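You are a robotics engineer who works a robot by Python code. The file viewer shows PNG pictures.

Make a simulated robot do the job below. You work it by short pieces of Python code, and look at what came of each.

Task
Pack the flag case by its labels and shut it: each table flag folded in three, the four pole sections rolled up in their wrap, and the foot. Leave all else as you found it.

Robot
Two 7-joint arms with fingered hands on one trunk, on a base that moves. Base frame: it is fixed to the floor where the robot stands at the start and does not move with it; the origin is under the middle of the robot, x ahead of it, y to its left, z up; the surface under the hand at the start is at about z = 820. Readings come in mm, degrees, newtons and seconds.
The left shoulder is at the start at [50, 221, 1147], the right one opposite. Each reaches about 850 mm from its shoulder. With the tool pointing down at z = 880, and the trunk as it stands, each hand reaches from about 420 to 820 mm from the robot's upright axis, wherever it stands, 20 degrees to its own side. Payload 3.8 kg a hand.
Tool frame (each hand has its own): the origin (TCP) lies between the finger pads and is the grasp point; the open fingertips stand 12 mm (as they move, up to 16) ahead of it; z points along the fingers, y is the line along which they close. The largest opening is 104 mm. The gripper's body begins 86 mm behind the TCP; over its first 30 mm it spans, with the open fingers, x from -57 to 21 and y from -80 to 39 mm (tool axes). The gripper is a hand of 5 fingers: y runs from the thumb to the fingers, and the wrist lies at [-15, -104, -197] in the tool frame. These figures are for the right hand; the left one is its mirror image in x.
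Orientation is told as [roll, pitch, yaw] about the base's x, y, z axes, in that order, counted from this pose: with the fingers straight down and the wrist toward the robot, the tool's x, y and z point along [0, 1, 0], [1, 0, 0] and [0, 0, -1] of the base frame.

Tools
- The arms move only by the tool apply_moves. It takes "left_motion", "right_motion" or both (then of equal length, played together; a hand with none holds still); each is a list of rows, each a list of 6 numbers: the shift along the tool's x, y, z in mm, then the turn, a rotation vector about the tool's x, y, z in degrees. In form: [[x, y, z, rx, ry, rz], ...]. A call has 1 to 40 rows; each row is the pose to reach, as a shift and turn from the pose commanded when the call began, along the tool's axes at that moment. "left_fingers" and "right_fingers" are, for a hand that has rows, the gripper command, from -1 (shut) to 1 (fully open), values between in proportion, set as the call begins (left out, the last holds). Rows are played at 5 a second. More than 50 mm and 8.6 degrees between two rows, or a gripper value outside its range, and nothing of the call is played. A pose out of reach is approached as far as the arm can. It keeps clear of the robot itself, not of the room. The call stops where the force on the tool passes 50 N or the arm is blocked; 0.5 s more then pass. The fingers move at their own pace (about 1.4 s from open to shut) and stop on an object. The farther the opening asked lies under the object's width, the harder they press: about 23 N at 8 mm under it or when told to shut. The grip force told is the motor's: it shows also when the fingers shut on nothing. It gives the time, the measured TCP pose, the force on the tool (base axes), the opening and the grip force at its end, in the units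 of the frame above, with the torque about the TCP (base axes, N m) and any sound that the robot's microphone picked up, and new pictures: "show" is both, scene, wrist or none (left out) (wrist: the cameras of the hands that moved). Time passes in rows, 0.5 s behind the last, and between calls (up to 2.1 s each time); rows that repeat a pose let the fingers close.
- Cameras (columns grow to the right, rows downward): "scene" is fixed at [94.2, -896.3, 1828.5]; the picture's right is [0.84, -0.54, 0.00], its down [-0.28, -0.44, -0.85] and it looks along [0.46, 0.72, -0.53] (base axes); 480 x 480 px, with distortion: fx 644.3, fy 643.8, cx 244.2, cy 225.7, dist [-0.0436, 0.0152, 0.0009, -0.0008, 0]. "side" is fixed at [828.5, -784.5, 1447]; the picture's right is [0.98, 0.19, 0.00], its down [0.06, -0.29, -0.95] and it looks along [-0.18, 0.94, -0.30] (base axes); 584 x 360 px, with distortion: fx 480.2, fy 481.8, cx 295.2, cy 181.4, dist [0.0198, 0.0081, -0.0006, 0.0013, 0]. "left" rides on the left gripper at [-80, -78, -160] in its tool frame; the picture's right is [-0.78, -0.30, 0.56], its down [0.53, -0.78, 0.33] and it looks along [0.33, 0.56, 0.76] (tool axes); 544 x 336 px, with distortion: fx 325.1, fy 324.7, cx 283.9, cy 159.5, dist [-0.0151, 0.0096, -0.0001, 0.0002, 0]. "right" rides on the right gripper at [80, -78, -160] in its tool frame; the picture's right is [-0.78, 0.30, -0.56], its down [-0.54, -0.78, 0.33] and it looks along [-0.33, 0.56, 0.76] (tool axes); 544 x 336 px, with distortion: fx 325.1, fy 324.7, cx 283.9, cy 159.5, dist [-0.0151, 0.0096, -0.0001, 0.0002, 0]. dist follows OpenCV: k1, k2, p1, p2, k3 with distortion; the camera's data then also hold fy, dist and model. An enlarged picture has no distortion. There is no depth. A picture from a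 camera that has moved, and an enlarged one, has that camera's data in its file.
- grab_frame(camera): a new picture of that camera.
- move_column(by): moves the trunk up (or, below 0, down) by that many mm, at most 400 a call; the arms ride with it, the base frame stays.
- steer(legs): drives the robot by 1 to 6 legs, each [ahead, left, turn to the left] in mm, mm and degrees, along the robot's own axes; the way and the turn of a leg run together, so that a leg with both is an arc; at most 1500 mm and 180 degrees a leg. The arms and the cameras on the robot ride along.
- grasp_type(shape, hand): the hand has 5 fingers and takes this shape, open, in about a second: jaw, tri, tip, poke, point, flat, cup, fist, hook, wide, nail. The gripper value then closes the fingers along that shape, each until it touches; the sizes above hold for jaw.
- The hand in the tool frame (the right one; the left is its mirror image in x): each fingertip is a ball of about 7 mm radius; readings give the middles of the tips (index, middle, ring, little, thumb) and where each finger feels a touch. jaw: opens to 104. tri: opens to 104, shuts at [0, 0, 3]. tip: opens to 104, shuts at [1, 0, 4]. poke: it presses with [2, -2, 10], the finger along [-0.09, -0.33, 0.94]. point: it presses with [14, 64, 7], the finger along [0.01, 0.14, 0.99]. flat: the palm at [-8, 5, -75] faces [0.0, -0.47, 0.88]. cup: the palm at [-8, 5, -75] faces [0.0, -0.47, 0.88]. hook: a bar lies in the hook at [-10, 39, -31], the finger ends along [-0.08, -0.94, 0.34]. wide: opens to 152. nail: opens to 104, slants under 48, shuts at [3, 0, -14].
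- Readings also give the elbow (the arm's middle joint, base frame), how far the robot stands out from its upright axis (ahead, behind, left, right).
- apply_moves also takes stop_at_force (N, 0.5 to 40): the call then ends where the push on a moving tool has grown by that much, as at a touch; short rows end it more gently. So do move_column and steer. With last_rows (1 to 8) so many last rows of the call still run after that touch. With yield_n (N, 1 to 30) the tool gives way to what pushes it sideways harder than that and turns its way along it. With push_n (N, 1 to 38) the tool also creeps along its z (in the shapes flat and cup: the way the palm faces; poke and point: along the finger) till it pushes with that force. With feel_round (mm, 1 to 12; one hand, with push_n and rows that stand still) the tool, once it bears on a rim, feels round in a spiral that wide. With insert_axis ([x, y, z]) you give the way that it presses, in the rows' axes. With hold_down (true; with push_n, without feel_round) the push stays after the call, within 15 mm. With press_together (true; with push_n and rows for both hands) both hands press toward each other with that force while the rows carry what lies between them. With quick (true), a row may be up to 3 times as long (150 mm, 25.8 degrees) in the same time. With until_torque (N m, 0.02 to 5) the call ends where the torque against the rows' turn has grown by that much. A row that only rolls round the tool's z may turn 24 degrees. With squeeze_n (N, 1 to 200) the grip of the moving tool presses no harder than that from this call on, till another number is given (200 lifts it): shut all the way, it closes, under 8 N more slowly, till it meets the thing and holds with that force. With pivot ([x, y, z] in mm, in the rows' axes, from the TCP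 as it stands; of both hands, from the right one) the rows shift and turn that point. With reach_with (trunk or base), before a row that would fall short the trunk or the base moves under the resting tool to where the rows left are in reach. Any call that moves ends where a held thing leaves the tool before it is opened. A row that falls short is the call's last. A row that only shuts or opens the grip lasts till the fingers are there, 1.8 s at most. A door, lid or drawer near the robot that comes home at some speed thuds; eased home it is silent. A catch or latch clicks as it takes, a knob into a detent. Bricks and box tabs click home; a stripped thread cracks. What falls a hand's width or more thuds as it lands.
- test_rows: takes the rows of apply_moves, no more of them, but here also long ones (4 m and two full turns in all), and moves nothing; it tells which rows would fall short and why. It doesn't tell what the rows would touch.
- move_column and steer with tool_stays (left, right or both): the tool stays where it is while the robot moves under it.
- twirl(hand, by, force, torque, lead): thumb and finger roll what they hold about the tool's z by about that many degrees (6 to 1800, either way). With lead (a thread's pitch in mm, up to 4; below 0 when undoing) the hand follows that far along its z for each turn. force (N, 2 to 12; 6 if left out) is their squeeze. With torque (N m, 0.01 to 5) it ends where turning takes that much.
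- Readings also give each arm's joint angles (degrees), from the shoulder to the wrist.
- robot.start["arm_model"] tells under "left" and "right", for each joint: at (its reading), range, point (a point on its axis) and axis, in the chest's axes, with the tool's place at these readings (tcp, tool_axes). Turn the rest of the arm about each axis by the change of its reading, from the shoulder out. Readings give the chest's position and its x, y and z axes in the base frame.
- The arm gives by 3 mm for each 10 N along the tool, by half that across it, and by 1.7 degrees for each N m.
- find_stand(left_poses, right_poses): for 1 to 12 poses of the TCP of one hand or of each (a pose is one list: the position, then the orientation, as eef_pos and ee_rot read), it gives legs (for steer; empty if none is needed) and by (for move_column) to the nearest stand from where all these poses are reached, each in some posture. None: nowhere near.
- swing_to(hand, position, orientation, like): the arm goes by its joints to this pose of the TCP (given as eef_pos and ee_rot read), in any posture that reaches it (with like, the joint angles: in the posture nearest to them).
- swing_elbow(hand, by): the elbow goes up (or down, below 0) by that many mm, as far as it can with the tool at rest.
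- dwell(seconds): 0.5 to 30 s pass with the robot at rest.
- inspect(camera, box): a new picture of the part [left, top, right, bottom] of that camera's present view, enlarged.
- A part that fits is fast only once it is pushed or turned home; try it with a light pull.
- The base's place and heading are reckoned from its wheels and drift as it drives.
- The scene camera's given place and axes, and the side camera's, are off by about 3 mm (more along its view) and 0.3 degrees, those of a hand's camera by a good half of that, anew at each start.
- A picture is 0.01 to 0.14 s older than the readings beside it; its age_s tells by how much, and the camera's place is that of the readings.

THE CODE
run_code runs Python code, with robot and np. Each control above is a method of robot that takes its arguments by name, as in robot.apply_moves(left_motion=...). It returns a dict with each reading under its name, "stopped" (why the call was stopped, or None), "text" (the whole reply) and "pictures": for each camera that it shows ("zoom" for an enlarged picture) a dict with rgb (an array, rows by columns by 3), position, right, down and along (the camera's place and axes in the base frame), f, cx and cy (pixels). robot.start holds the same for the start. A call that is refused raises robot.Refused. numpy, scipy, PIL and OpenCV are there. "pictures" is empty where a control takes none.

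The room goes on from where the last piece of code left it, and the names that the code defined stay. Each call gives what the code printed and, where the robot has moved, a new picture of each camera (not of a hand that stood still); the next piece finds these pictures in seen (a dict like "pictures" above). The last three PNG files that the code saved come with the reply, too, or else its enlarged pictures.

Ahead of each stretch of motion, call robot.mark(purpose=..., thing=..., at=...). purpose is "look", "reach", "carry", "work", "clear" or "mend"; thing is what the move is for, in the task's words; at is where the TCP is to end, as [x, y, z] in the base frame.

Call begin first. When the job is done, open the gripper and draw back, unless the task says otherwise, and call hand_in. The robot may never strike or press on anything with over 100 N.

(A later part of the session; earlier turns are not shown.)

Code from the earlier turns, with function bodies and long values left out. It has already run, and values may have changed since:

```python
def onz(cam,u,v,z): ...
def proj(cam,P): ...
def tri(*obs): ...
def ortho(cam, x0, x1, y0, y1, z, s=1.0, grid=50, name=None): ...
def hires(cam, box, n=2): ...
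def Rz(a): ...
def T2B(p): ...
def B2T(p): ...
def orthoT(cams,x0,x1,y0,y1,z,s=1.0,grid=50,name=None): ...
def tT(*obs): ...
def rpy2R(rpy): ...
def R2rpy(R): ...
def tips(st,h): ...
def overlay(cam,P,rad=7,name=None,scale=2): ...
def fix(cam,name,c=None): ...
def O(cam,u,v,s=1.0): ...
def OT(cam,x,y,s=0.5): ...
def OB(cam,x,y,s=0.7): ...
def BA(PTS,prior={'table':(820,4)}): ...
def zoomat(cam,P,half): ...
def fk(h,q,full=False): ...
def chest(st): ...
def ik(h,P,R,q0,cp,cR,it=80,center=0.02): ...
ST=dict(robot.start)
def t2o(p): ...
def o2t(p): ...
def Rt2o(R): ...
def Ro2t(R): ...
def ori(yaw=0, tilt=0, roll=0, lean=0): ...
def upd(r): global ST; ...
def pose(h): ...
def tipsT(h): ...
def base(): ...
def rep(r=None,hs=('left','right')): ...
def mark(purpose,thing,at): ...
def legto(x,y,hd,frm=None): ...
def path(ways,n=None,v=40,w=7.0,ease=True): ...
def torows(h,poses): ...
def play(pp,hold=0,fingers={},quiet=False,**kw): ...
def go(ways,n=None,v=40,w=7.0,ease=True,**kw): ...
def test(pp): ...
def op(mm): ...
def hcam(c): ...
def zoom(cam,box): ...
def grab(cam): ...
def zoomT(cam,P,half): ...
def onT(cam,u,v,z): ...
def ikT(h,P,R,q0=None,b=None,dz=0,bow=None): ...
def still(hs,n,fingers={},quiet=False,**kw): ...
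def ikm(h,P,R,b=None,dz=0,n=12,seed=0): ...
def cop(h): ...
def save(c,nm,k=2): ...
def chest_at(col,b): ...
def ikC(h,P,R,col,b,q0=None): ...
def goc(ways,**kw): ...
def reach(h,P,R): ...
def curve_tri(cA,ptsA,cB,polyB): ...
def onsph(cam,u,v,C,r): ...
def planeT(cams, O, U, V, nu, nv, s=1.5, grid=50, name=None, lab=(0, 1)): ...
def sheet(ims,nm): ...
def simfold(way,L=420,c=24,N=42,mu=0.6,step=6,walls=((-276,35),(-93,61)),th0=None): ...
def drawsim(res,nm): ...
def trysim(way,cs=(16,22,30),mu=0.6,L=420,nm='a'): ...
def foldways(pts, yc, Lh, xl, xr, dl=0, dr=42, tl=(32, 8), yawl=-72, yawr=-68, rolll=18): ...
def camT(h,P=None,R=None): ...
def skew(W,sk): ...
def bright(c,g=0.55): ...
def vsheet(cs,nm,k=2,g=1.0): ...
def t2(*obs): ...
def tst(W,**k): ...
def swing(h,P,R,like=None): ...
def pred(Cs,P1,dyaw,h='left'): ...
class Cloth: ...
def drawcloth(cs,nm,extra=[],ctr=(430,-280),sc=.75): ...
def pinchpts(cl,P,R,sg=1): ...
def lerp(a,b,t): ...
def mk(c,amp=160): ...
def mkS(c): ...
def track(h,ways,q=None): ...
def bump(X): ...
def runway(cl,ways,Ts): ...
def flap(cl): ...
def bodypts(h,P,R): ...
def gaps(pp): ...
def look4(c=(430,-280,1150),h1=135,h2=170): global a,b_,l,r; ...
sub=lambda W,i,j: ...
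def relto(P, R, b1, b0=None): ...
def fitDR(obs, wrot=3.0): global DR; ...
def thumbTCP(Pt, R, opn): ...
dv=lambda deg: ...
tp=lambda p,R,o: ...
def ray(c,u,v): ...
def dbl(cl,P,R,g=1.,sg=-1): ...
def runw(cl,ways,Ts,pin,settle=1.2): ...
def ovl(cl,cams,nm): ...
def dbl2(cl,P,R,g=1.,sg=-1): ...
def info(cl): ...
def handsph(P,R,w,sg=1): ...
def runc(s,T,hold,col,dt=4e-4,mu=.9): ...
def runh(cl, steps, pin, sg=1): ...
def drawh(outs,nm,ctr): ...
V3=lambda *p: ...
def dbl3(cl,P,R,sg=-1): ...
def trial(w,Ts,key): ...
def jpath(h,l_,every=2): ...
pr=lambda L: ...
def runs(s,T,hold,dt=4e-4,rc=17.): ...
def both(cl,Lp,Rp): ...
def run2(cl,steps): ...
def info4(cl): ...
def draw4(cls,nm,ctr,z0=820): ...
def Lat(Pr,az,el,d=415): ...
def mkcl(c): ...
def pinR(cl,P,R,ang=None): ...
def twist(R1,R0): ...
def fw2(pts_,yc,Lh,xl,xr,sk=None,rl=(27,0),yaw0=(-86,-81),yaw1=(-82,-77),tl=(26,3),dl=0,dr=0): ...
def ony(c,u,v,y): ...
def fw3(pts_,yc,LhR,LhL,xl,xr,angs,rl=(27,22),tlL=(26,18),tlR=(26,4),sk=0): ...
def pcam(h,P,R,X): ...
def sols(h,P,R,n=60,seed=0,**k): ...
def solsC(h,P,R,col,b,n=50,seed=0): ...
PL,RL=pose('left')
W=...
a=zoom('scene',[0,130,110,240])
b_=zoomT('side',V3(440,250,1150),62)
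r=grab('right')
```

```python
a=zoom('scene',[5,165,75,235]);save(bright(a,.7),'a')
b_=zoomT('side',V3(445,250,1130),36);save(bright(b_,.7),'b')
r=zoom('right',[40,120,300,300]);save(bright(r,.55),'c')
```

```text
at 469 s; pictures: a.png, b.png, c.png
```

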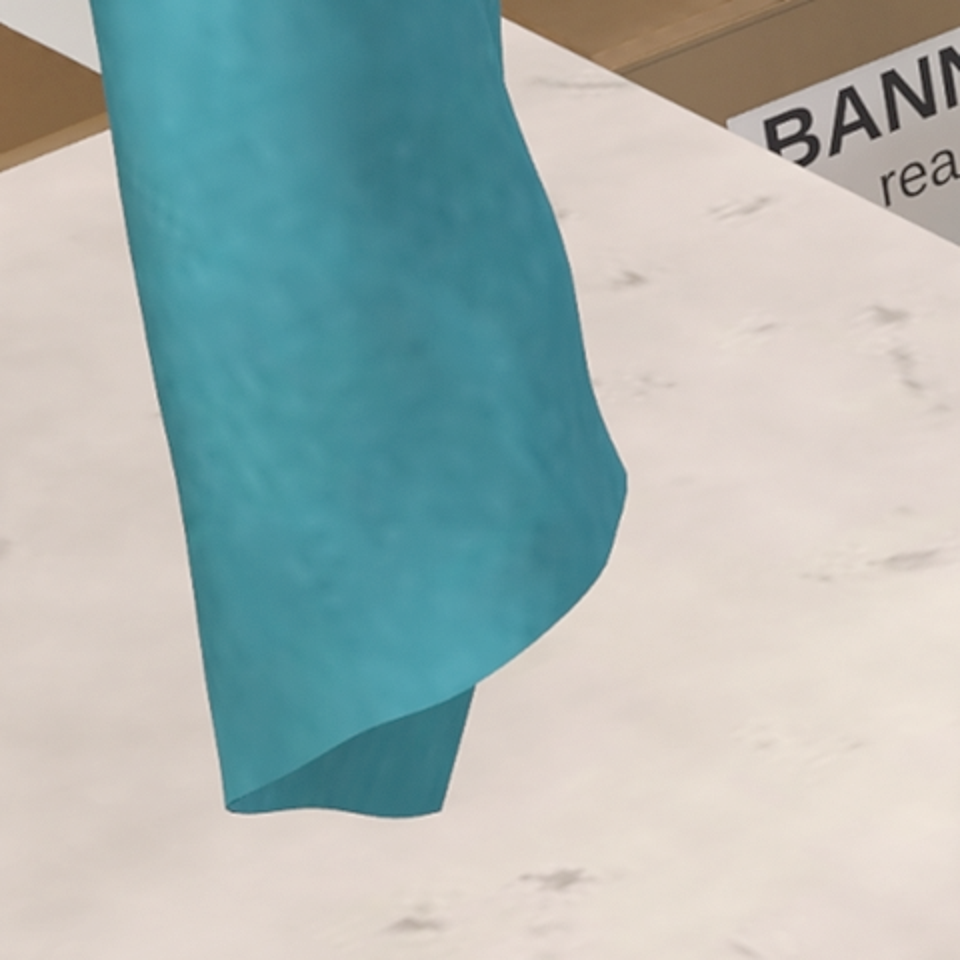

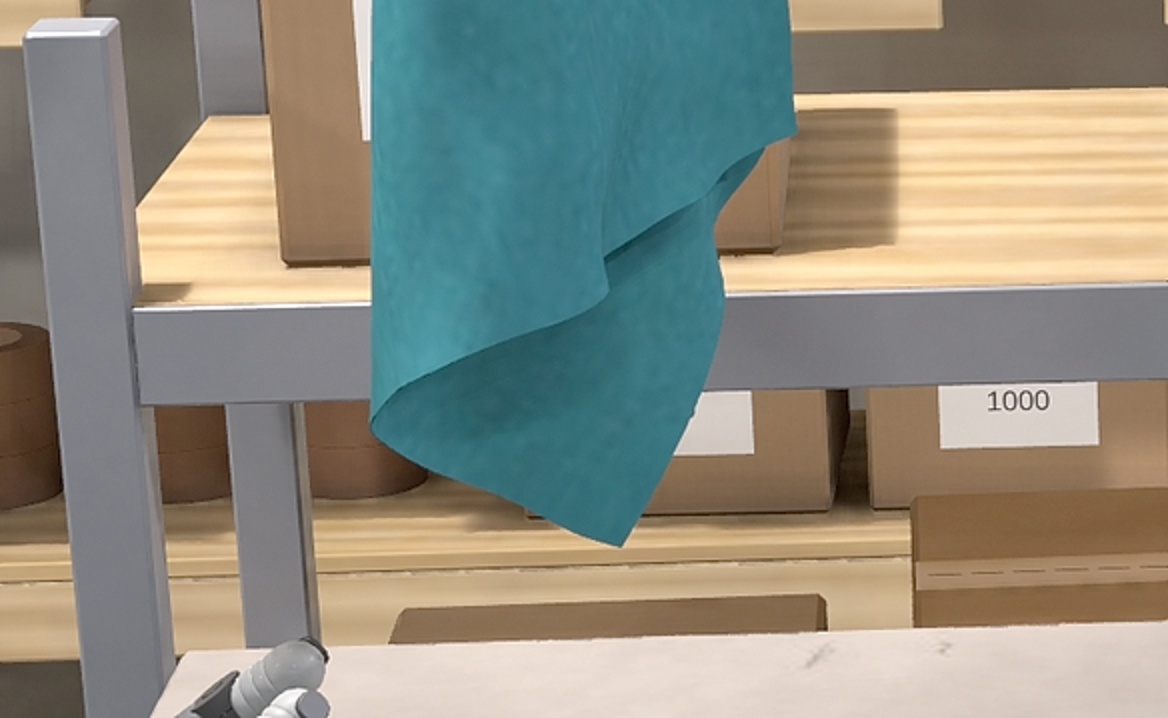

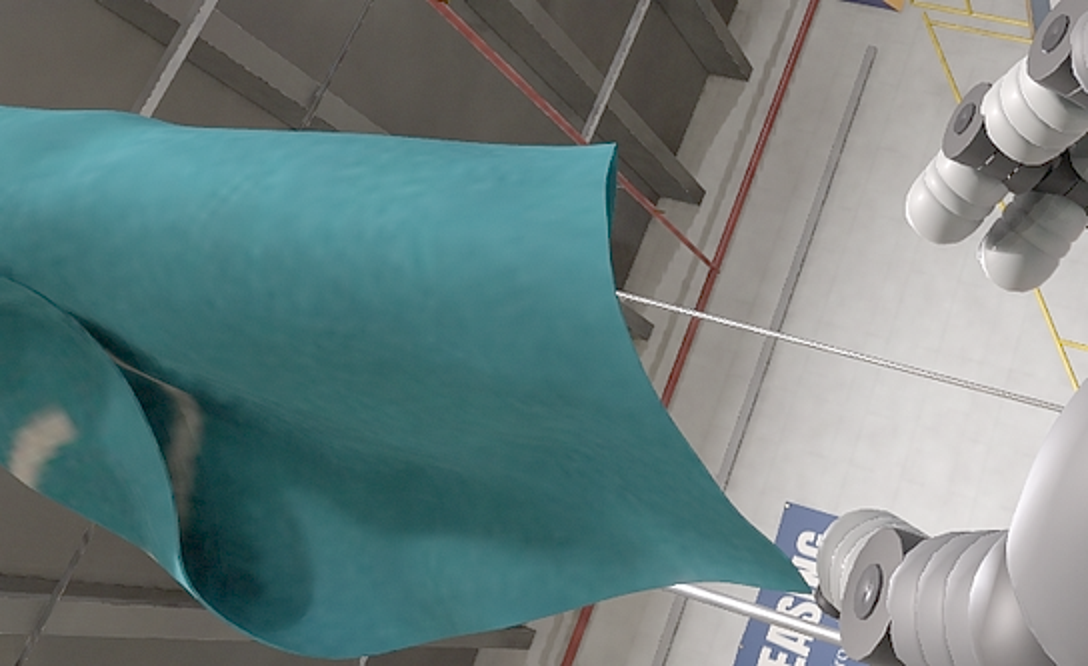

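```python
print('Dg',t2((a,441,811),(b_,622,547)),t2((r,813,593),(b_,622,547)),t2((r,813,593),(a,441,811)))
print('fold',t2((a,227,807),(b_,371,424)),t2((r,608,175),(b_,371,424)))
for p,e in curve_tri(b_,[(590,539),(550,522),(500,496),(450,477),(400,452)],r,[(813,593),(770,545),(720,485),(670,415),(635,345),(613,280),(606,200)]): print('short',p,round(e,1))
for p,e in curve_tri(b_,[(640,515),(665,467),(695,405),(715,350),(724,300)],r,[(813,593),(750,584),(690,583),(600,604),(480,632),(350,657),(280,650),(210,610)]): print('long',p,round(e,1))
overlay(b_,T2B(tipsT('right')),name='b.png')
```

```text
Dg (array([ 448.3,  267.3, 1074.7]), [1.1, 1.1]) (array([ 450. ,  259.5, 1076.6]), [1.4, 1.4]) (array([ 445.4,  260.3, 1075.7]), [2.1, 2.1])
fold (array([ 390.9,  224.1, 1121.1]), [2.1, 2.1]) (array([ 397.2,  194. , 1129.8]), [1.3, 1.3])
short [ 442.  254. 1082.] 0.0
short [ 433.  249. 1089.] 0.0
short [ 421.  240. 1098.] 0.0
short [ 410.  232. 1106.] 0.0
short [ 400.  217. 1117.] 0.0
long [ 455.  261. 1086.] 0.1
long [ 462.  263. 1099.] 0.0
long [ 470.  268. 1114.] 0.0
long [ 476.  274. 1128.] 0.0
long [ 478.  280. 1140.] 0.0
at 469 s; pictures: b.png
```

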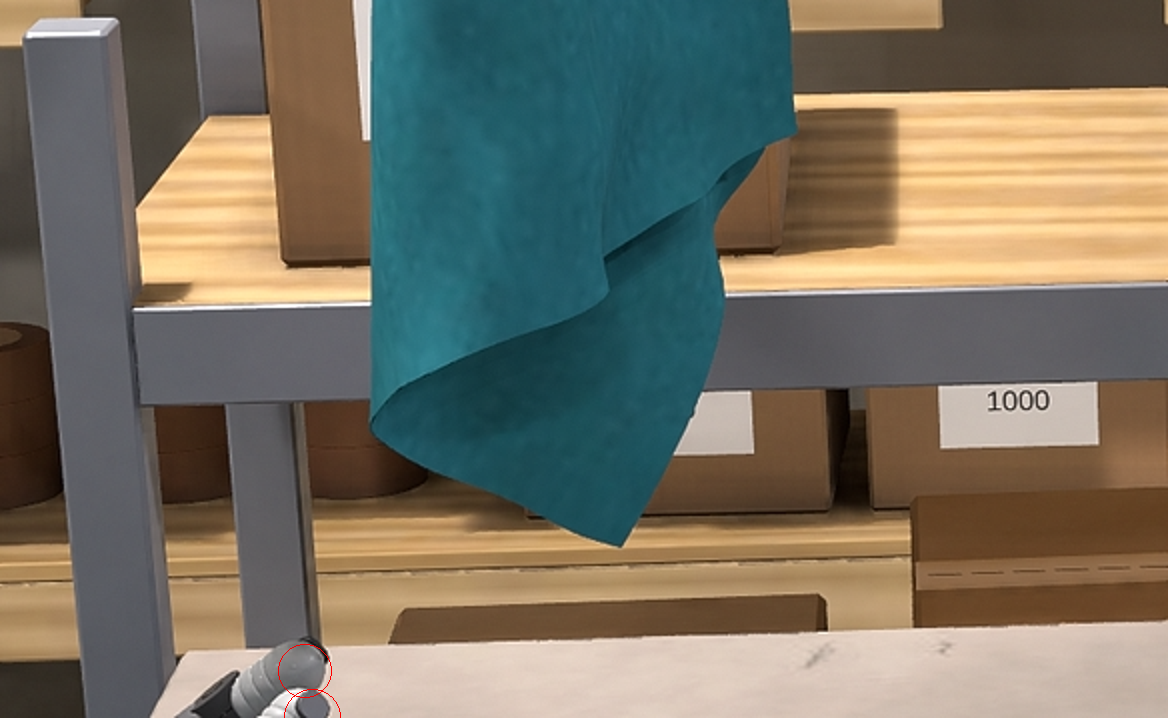

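```python
Rg=ori(-63,-3,143);Pg=V3(444.5,252.6,1109)-3.3*Rg[:,2];print(Pg,Rg[:,1].round(2))
r_=goc({'right':[(Pg-52*Rg[:,2],ori(-66,-2,140)),(Pg,Rg)]},v=18,w=5,hold=1,fingers={'right':op(40)})
a=zoom('scene',[0,175,70,245]);save(bright(a,.7),'a')
b_=zoomT('side',V3(440,250,1110),32);overlay(bright(b_,.7),T2B(tipsT('right')),name='b.png')
r=zoom('right',[130,110,400,300]);save(bright(r,.55),'c')
```

```text
[ 442.7  251.8 1106.4] [ 0.5 -0.9 -0.1]
  | right joints allow a turn about the tool's z of: [60.0, -20.0]
right P [ 443.5  251.4 1107. ] rpy [143.    2.8 -63.1] F [-1.0, 0.3, -0.2] w 39.5 g 0.1 q [33, -1, -33, 54, 34, 49, 107]
base [-56.5 626.5 -35.5] chest [ -72.4  639.4 1263.8] bow 2.3 t 472.9
at 473 s; pictures: scene, right, side, a.png, b.png, c.png
```

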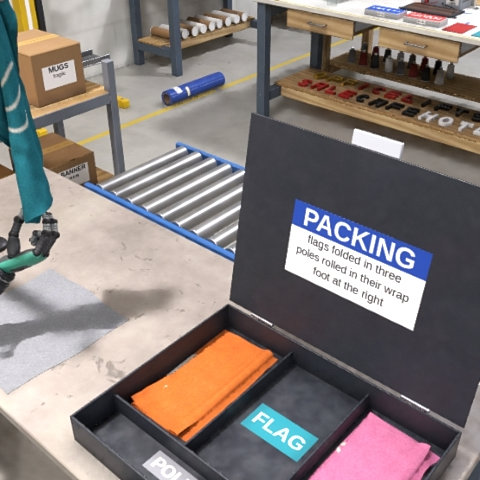

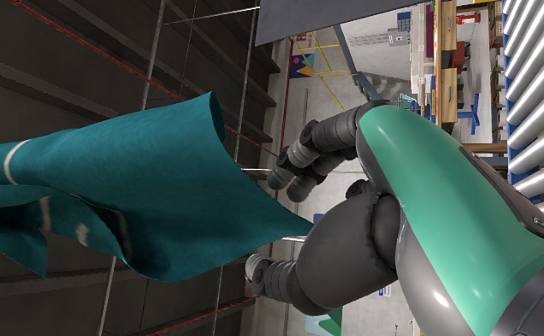

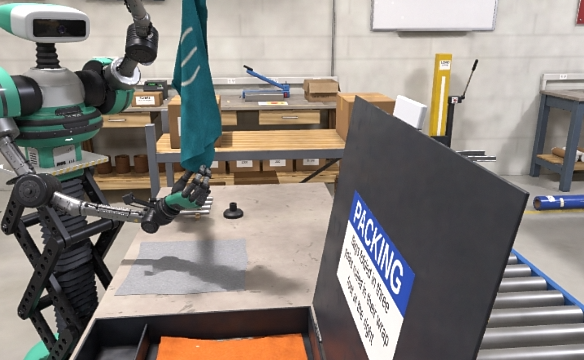

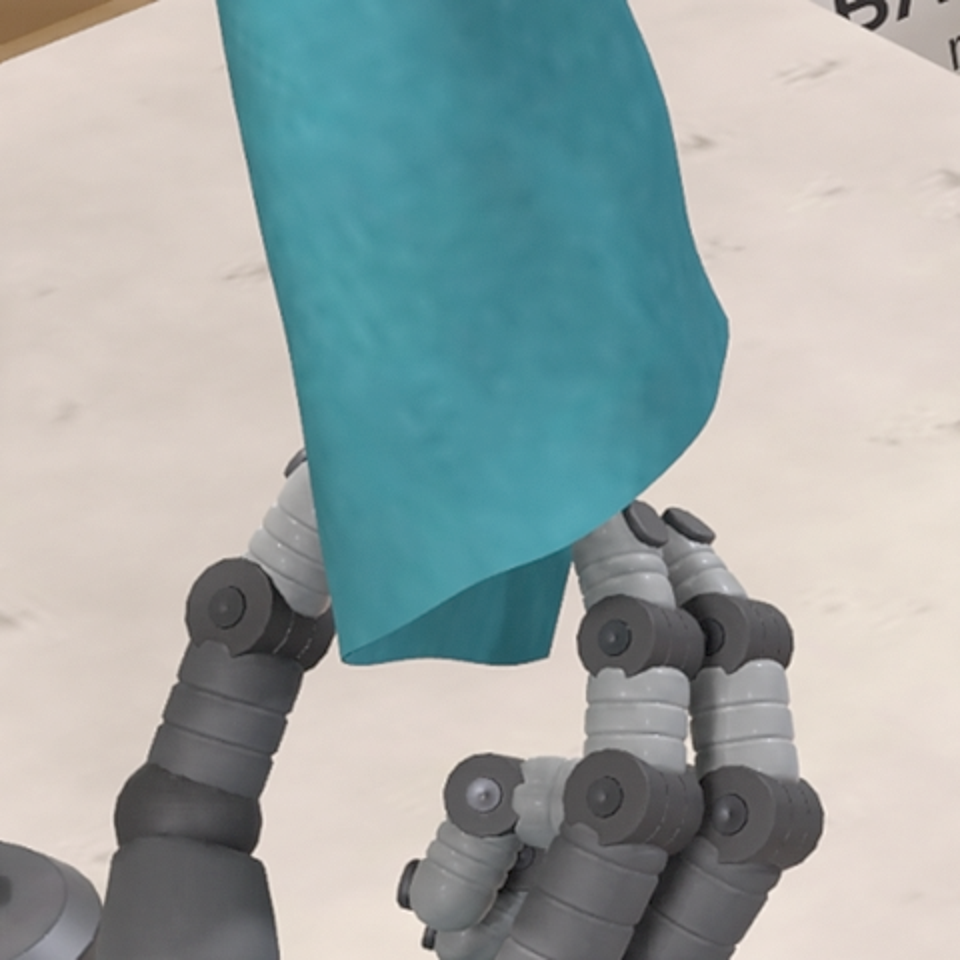

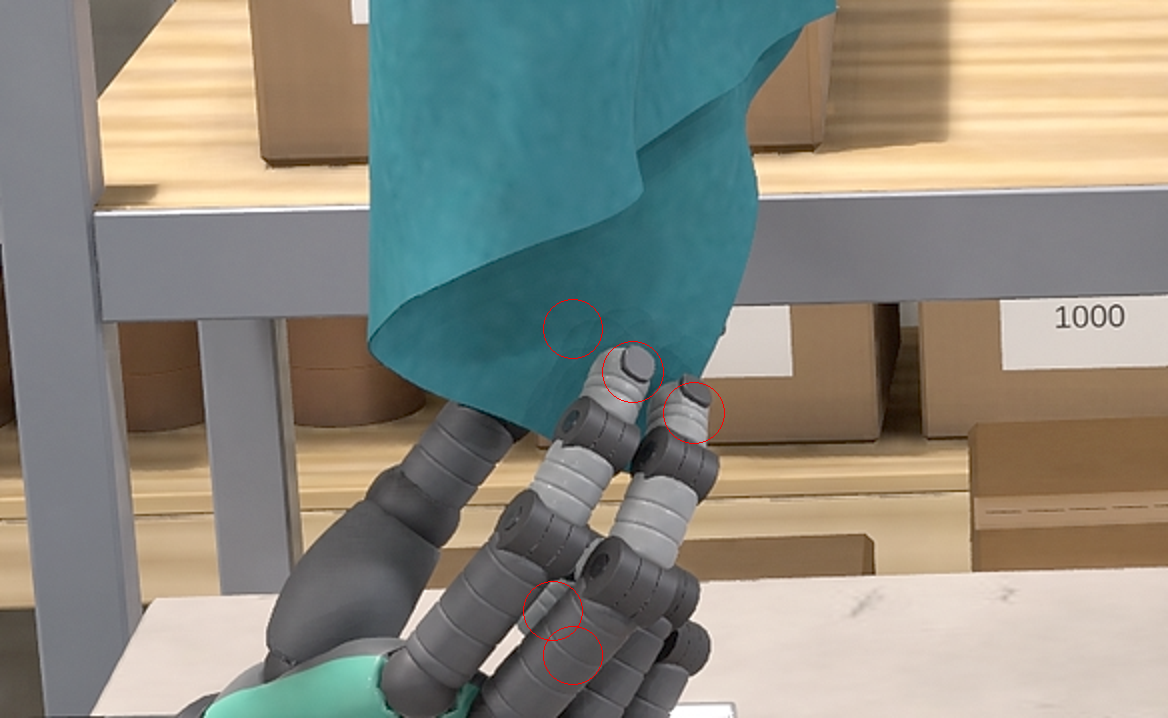

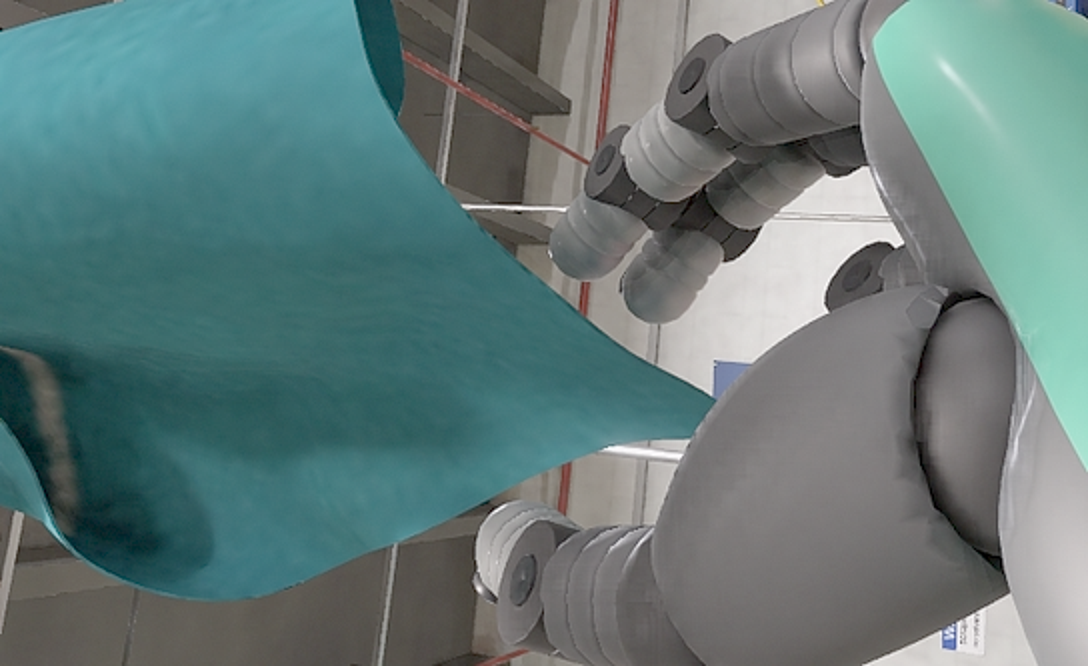

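```python
r_=still(['right'],5,fingers={'right':-1},squeeze_n=12)
b_=zoomT('side',V3(440,250,1110),32);save(bright(b_,.7),'b')
r=zoom('right',[130,110,400,300]);save(bright(r,.55),'c')
PRs=[V3(420,245,1175),V3(392,240,1260),V3(372,240,1335),V3(368,248,1385),V3(372,255,1400)]
RRs=[ori(-63,0,122),ori(-63,0,92),ori(-62,0,58),ori(-60,0,25),ori(-56,0,-2)]
els=[68,42,10,-24,-50];ds=[445,440,438,415,325];azs=[35,35,33,32,32]
RLs=[ori(-50,40,26),ori(-54,30,24),ori(-56,20,20),ori(-56,14,12),ori(-56,10,4)]
Wsw={'right':list(zip(PRs,RRs)),'left':[(Lat(p,az,el,d),R_) for p,az,el,d,R_ in zip(PRs,azs,els,ds,RLs)]}
print([p.round() for p,_ in Wsw['left']]);print(tst(Wsw,v=38))
pp=path(Wsw,v=38);print(len(pp['left']),[round(np.linalg.norm(p[0]-q[0])) for p,q in zip(pp['left'],pp['right'])]);jpath('right',pp['right'],3);jpath('left',pp['left'],4);print(gaps(pp))
```

```text
| left_mean force: [-0.03, 0.09, -0.2]
  | right_mean force: [0.0, -0.01, 0.11]
  | right joints allow a turn about the tool's z of: [60.0, -20.0]
right P [ 443.5  251.6 1106.1] rpy [143.    2.8 -63.1] F [0.3, 0.8, -0.5] w 0.0 g 11.9 q [32, -1, -33, 54, 34, 49, 107]
base [-56.5 626.5 -35.5] chest [ -72.4  639.4 1263.8] bow 2.3 t 476.2
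[array([ 557.,  341., 1588.]), array([ 660.,  428., 1554.]), array([ 734.,  475., 1411.]), array([ 690.,  449., 1216.]), array([ 549.,  366., 1151.])]
left hand would fall short: row 9, 10, 11, 12, 13 (row 9: the arm is stretched; short by 17.0 mm and 2.0 degrees; another posture of the arm reaches the last pose; with reach_with the robot looks for a place from which the rows are in reach)
25 [465, 458, 452, 447, 443, 441, 439, 439, 440, 440, 440, 441, 441, 438, 430, 424, 420, 418, 417, 411, 398, 379, 357, 335, 325]
   0 [36, 6, -44, 59, 50, 50, 99] 0.0 0.0 [ -29.  326. 1029.]
   3 [31, 20, -41, 87, 70, 26, 71] 0.0 0.0 [ -90.  279. 1028.]
   6 [22, 6, -13, 107, 30, -23, 85] 0.0 0.0 [-82. 343. 998.]
   9 [37, 17, -16, 115, 27, -54, 93] 0.0 0.0 [ -67.  267. 1046.]
   12 [63, 31, -29, 110, 41, -75, 97] 0.0 0.0 [ -58.  186. 1157.]
   15 [100, 40, -62, 97, 65, -78, 97] 0.0 0.0 [ -74.  163. 1308.]
   18 [121, 30, -80, 81, 79, -85, 85] 0.0 0.0 [ -52.  202. 1394.]
   21 [129, 17, -89, 63, 84, -94, 70] 0.0 0.0 [ -15.  254. 1433.]
   24 [131, 6, -93, 48, 84, -100, 57] 0.0 0.0 [  18.  301. 1443.]
   0 [124, -5, -65, 42, 23, -74, 32] 0.0 0.0 [ 254.  614. 1423.]
   4 [124, 8, -59, 38, 38, -69, 10] 0.0 0.0 [ 292.  668. 1430.]
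   8 [126, 11, -54, 19, 50, -64, -15] 9.0 0.6 [ 297.  686. 1437.]
   12 [118, 19, -62, 19, 65, -63, -26] 10.7 0.6 [ 334.  709. 1398.]
   16 [163, 13, 147, 78, 164, -32, -30] 372.5 41.1 [ 231.  793. 1519.]
   20 [164, 13, 147, 99, 164, -16, -18] 386.6 39.3 [ 228.  798. 1521.]
   24 [170, 0, 147, 120, 152, -5, 18] 415.7 49.0 [ 169.  761. 1542.]
[445, 438, 431, 426, 420, 408, 397, 388, 381, 371, 359, 347, 336, 323, 307, 290, 276, 265, 257, 248, 232, 210, 185, 163, 153]
at 477 s; pictures: scene, right, side, b.png, c.png
```

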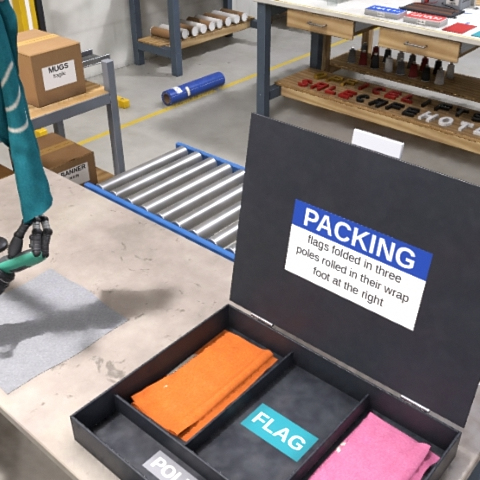

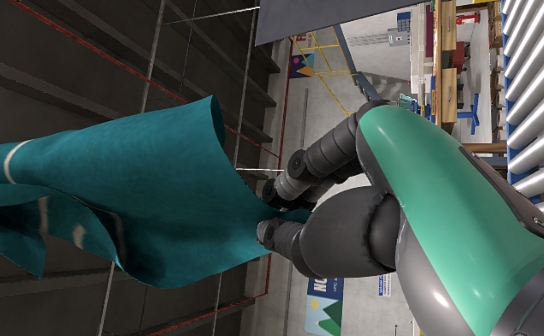

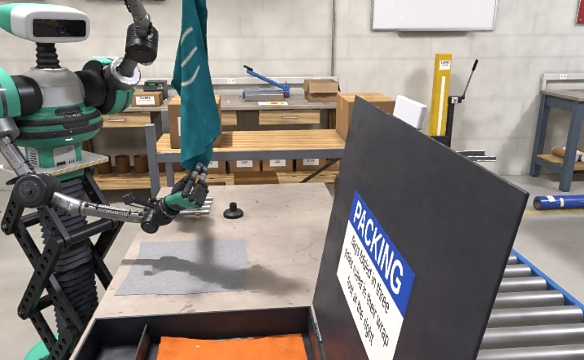

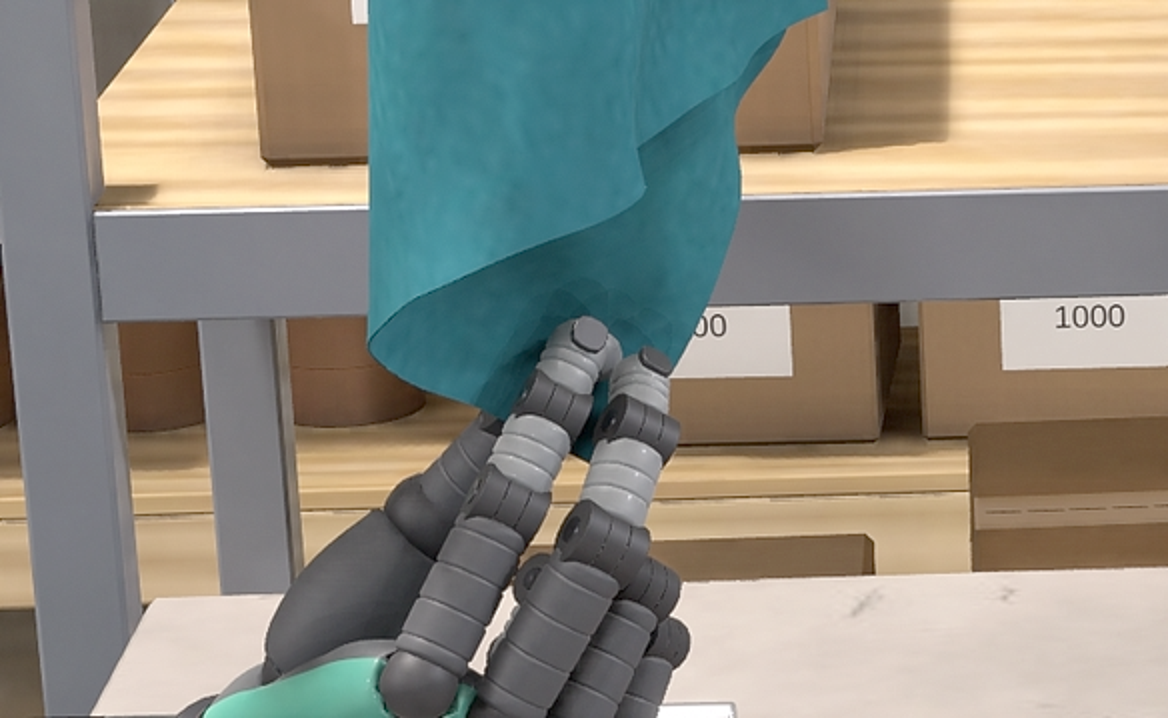

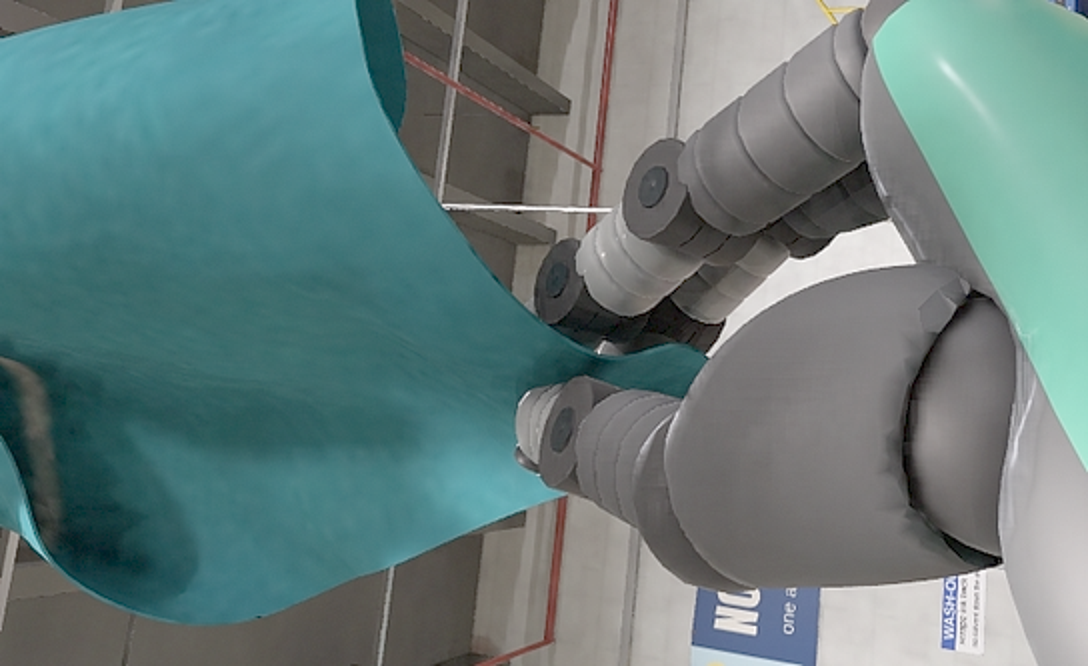

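```python
azs=[42,44,42,38,34];RLs=[ori(-48,44,26),ori(-50,36,24),ori(-52,26,22),ori(-54,16,14),ori(-56,10,6)]
PRs=[V3(420,245,1172),V3(392,242,1255),V3(372,245,1330),V3(368,255,1380),V3(372,265,1395)]
Wsw={'right':list(zip(PRs,RRs)),'left':[(Lat(p,az,el,d),R_) for p,az,el,d,R_ in zip(PRs,azs,els,ds,RLs)]}
print([p.round() for p,_ in Wsw['left']]);print(tst(Wsw,v=36))
mark('work','teal flag',PRs[-1])
r_=goc(Wsw,v=36)
look4((470,330,1220),100,125)
```

```text
[array([ 544.,  357., 1585.]), array([ 627.,  469., 1549.]), array([ 693.,  534., 1406.]), array([ 667.,  488., 1211.]), array([ 545.,  382., 1146.])]
every row is in reach
  | left joints allow a turn about the tool's z of: [80.0, -120.0]
  | right joints allow a turn about the tool's z of: [30.0, -90.0]
right P [ 374.2  266.  1395.9] rpy [ -2.2   0.2 -56.1] F [-0.3, 1.2, -0.1] w 0.0 g 11.7 q [120, 4, -68, 50, 60, -110, 55]
left P [ 544.2  381.  1146.3] rpy [  5.7  -9.4 -56.2] F [0.3, 0.0, -0.8] w 0.2 g 11.9 q [76, 38, -57, 89, 54, -70, 21]
base [-56.5 626.5 -35.5] chest [ -71.5  638.3 1262.8] bow 2.4 t 485.2
at 486 s; pictures: scene, right, left, side, a.png, b.png, c.png
```

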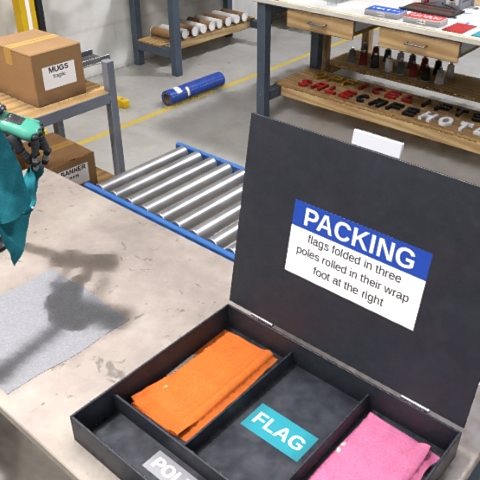

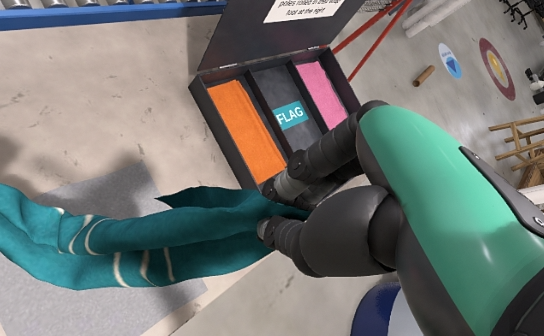

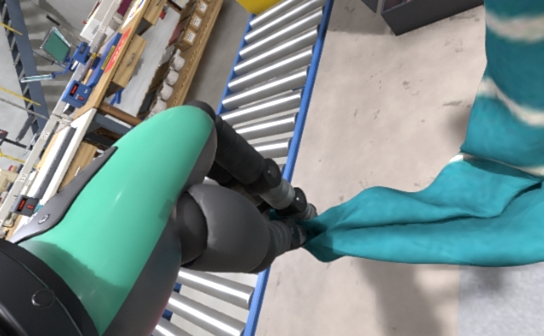

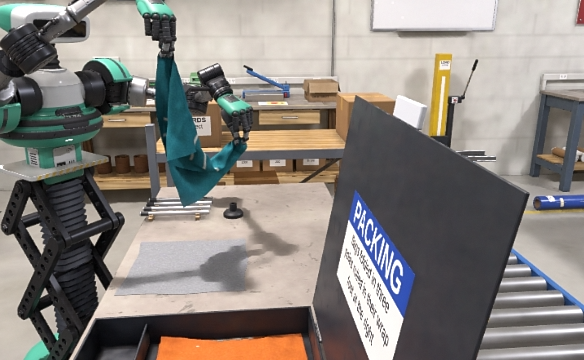

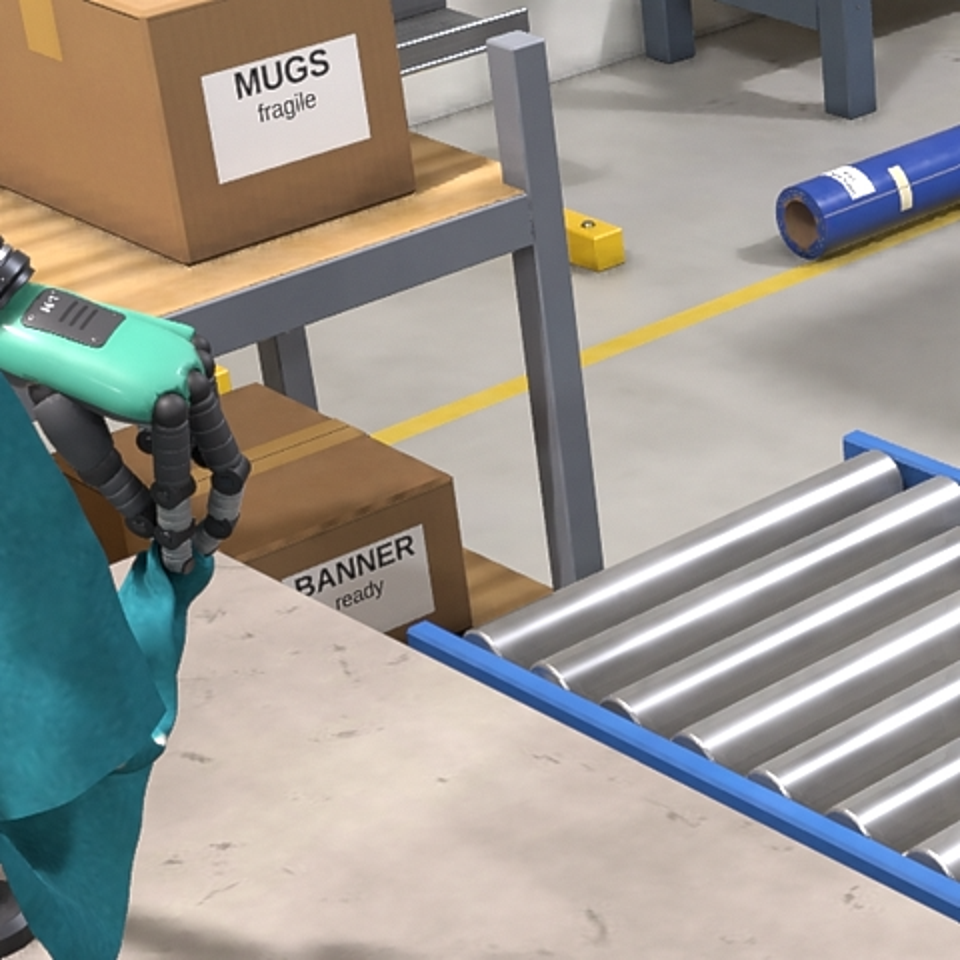

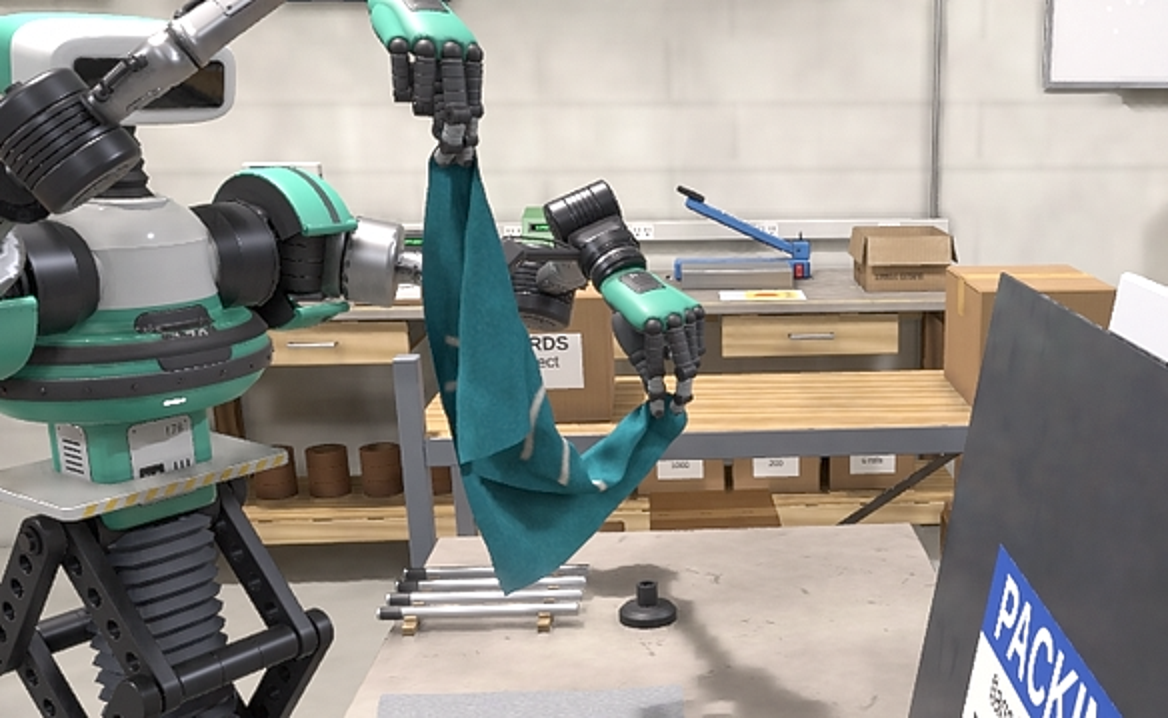

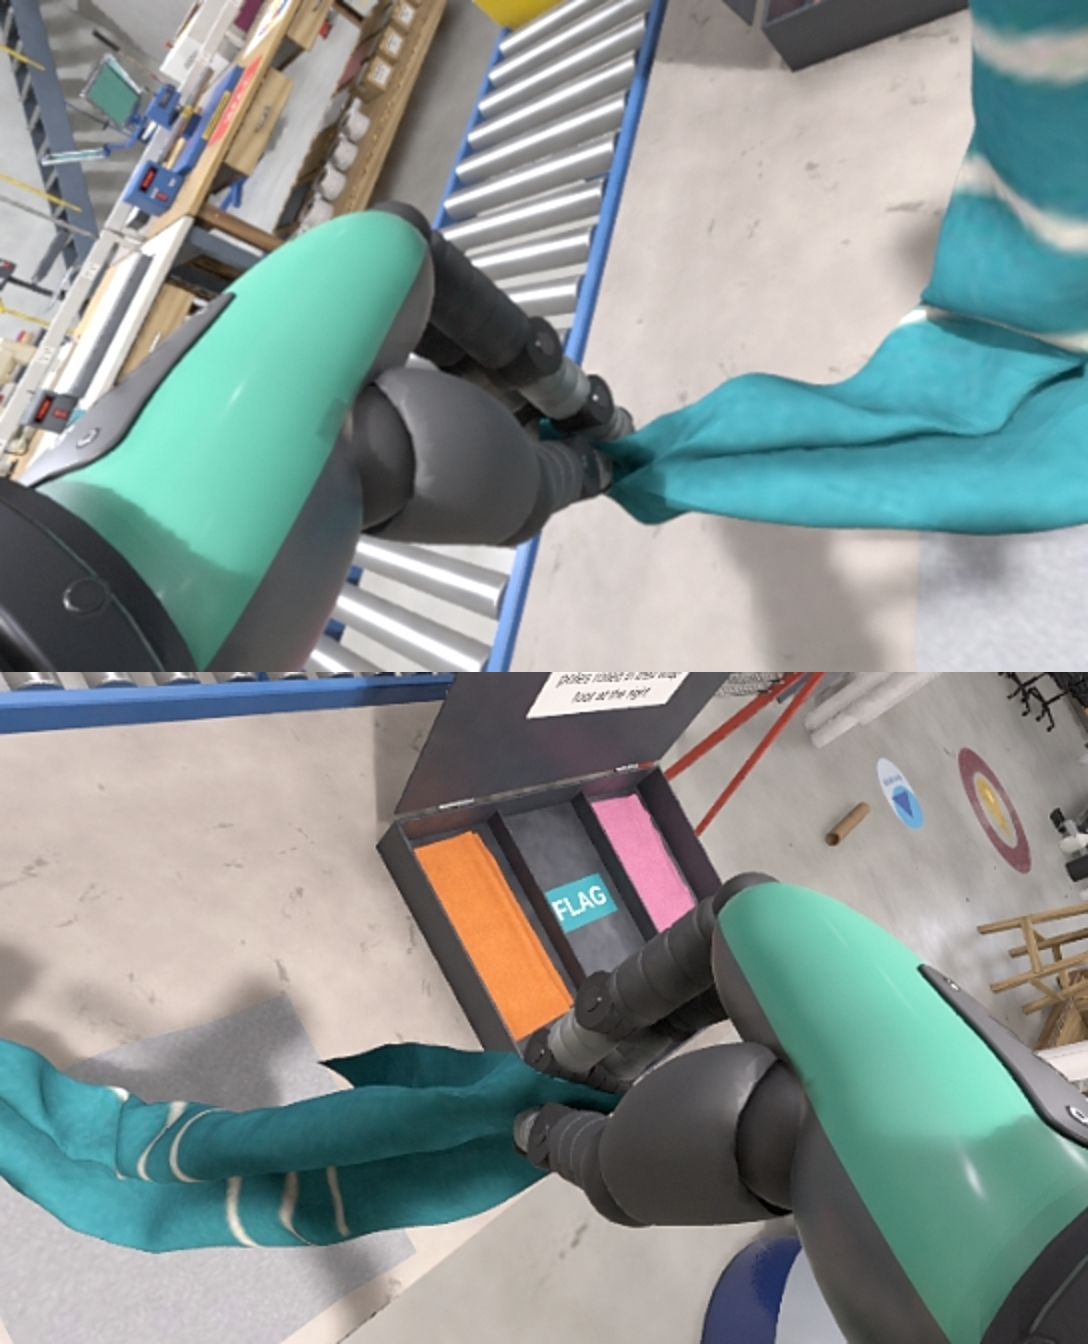

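```python
a=zoom('scene',[0,150,100,270]);save(bright(a,.6),'a')
b_=zoomT('side',V3(400,250,1220),72);save(bright(b_,.6),'b')
r=zoom('right',[100,150,320,290]);save(bright(r,.55),'c')
```

```text
at 489 s; pictures: a.png, b.png, c.png
```

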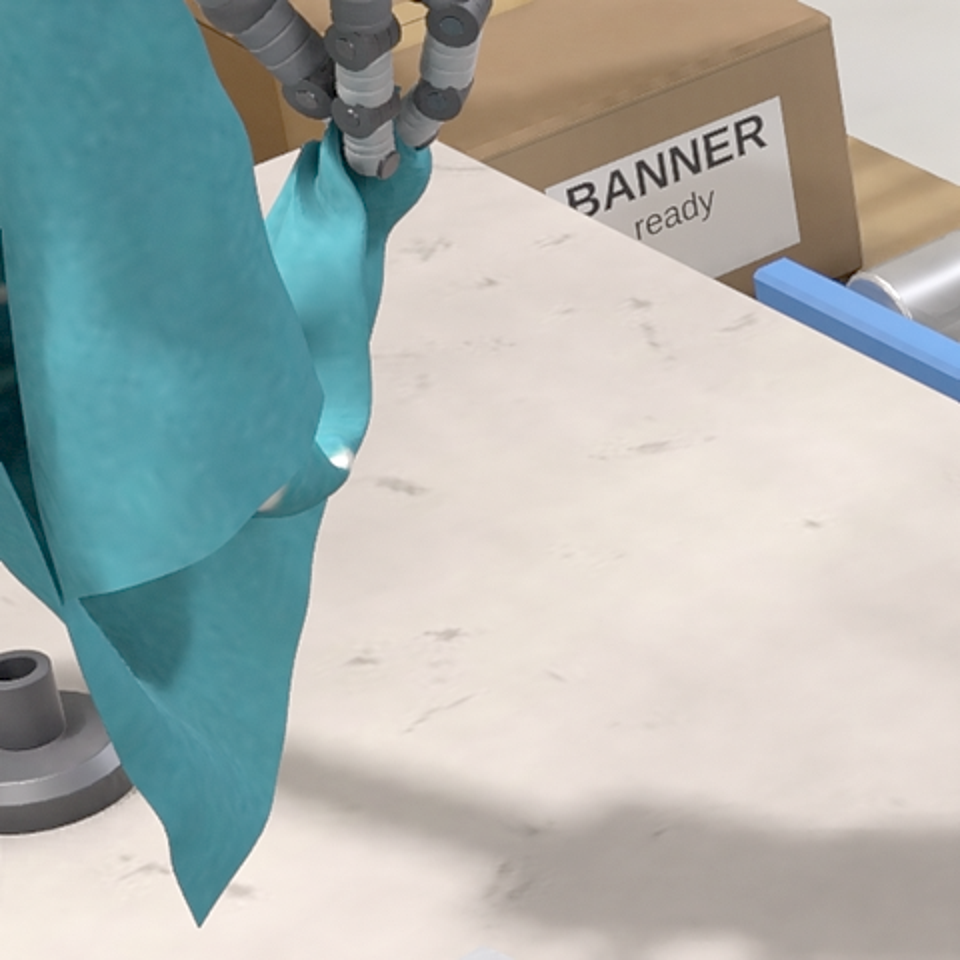

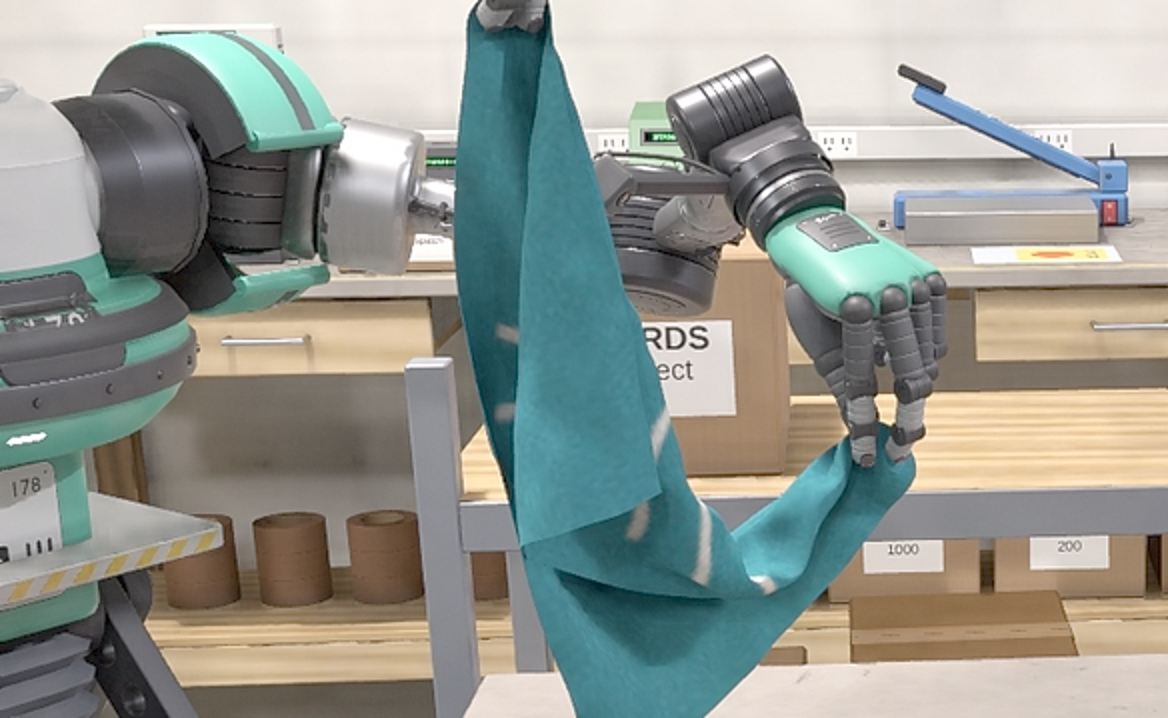

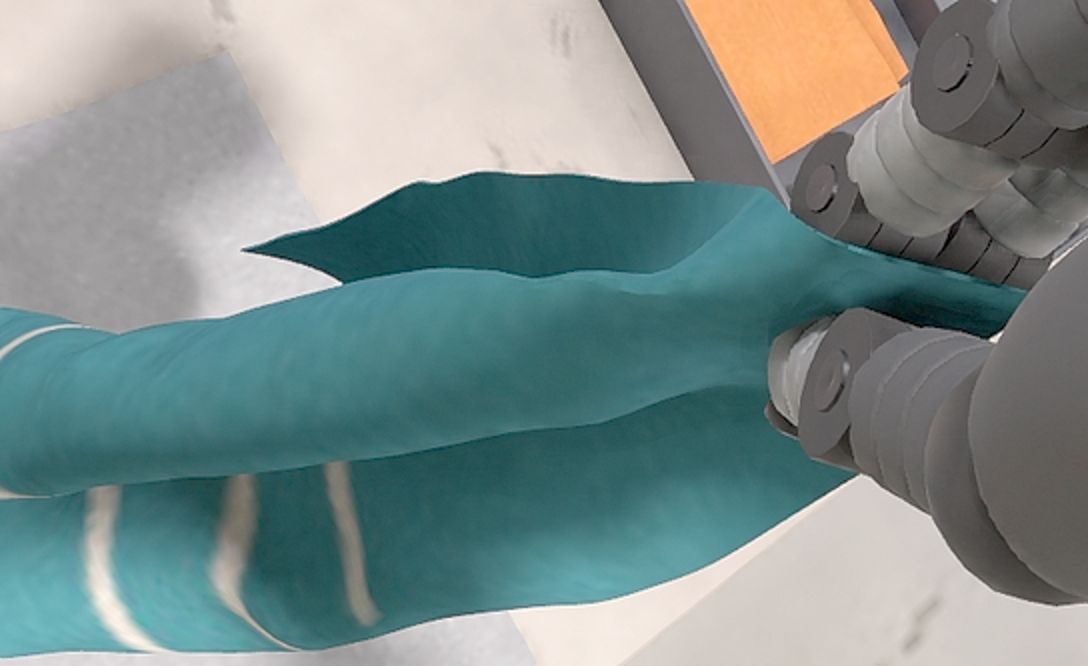

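```python
print('left end',t2((a,78,598),(b_,521,546)),'right end',t2((a,318,432),(b_,662,492)))
print('R tip vs left',t2((r,243,250),(b_,521,546)),'vs right',t2((r,243,250),(b_,662,492)))
print(B2T(r['position']))
for p,e in curve_tri(a,[(5,240),(15,340),(30,450),(50,540)],b_,[(545,20),(530,150),(520,300),(515,430),(518,500),(521,546)]): print('lb',p,round(e,1))
for p,e in curve_tri(a,[(190,10),(245,130),(270,250),(305,345),(322,400)],b_,[(550,20),(580,120),(608,220),(625,290),(645,340),(650,430),(662,492)]): print('rb',p,round(e,1))
for p,e in curve_tri(a,[(140,583),(210,555),(255,515),(295,470)],b_,[(521,546),(590,520),(662,492)]): print('bot',p,round(e,1))
print('Ns',onT(a,100,464,950))
```

```text
left end (array([ 357.8,  253.1, 1122.6]), [1.9, 1.9]) right end (array([ 430.6,  245.1, 1148.3]), [5.5, 5.5])
R tip vs left (array([ 399. ,  236.7, 1131.1]), [36.8, 36.8]) vs right (array([ 433.2,  249.7, 1152.2]), [0.3, 0.3])
[ 401.2  378.  1554. ]
lb [ 364.  260. 1222.] 0.2
lb [ 360.  260. 1194.] 0.2
lb [ 358.  262. 1162.] 0.1
lb [ 357.  262. 1135.] 0.1
rb [ 419.  247. 1270.] 0.0
rb [ 429.  251. 1231.] 0.1
rb [ 429.  251. 1196.] 0.2
rb [ 431.  247. 1168.] 0.1
rb [ 433.  246. 1152.] 1.2
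bot [ 364.  232. 1131.] 0.1
bot [ 378.  218. 1138.] 0.1
bot [ 393.  218. 1143.] 0.1
bot [ 409.  223. 1148.] 0.0
Ns [406.5 333.6 950. ]
at 489 s; pictures: none, as the robot has not moved
```

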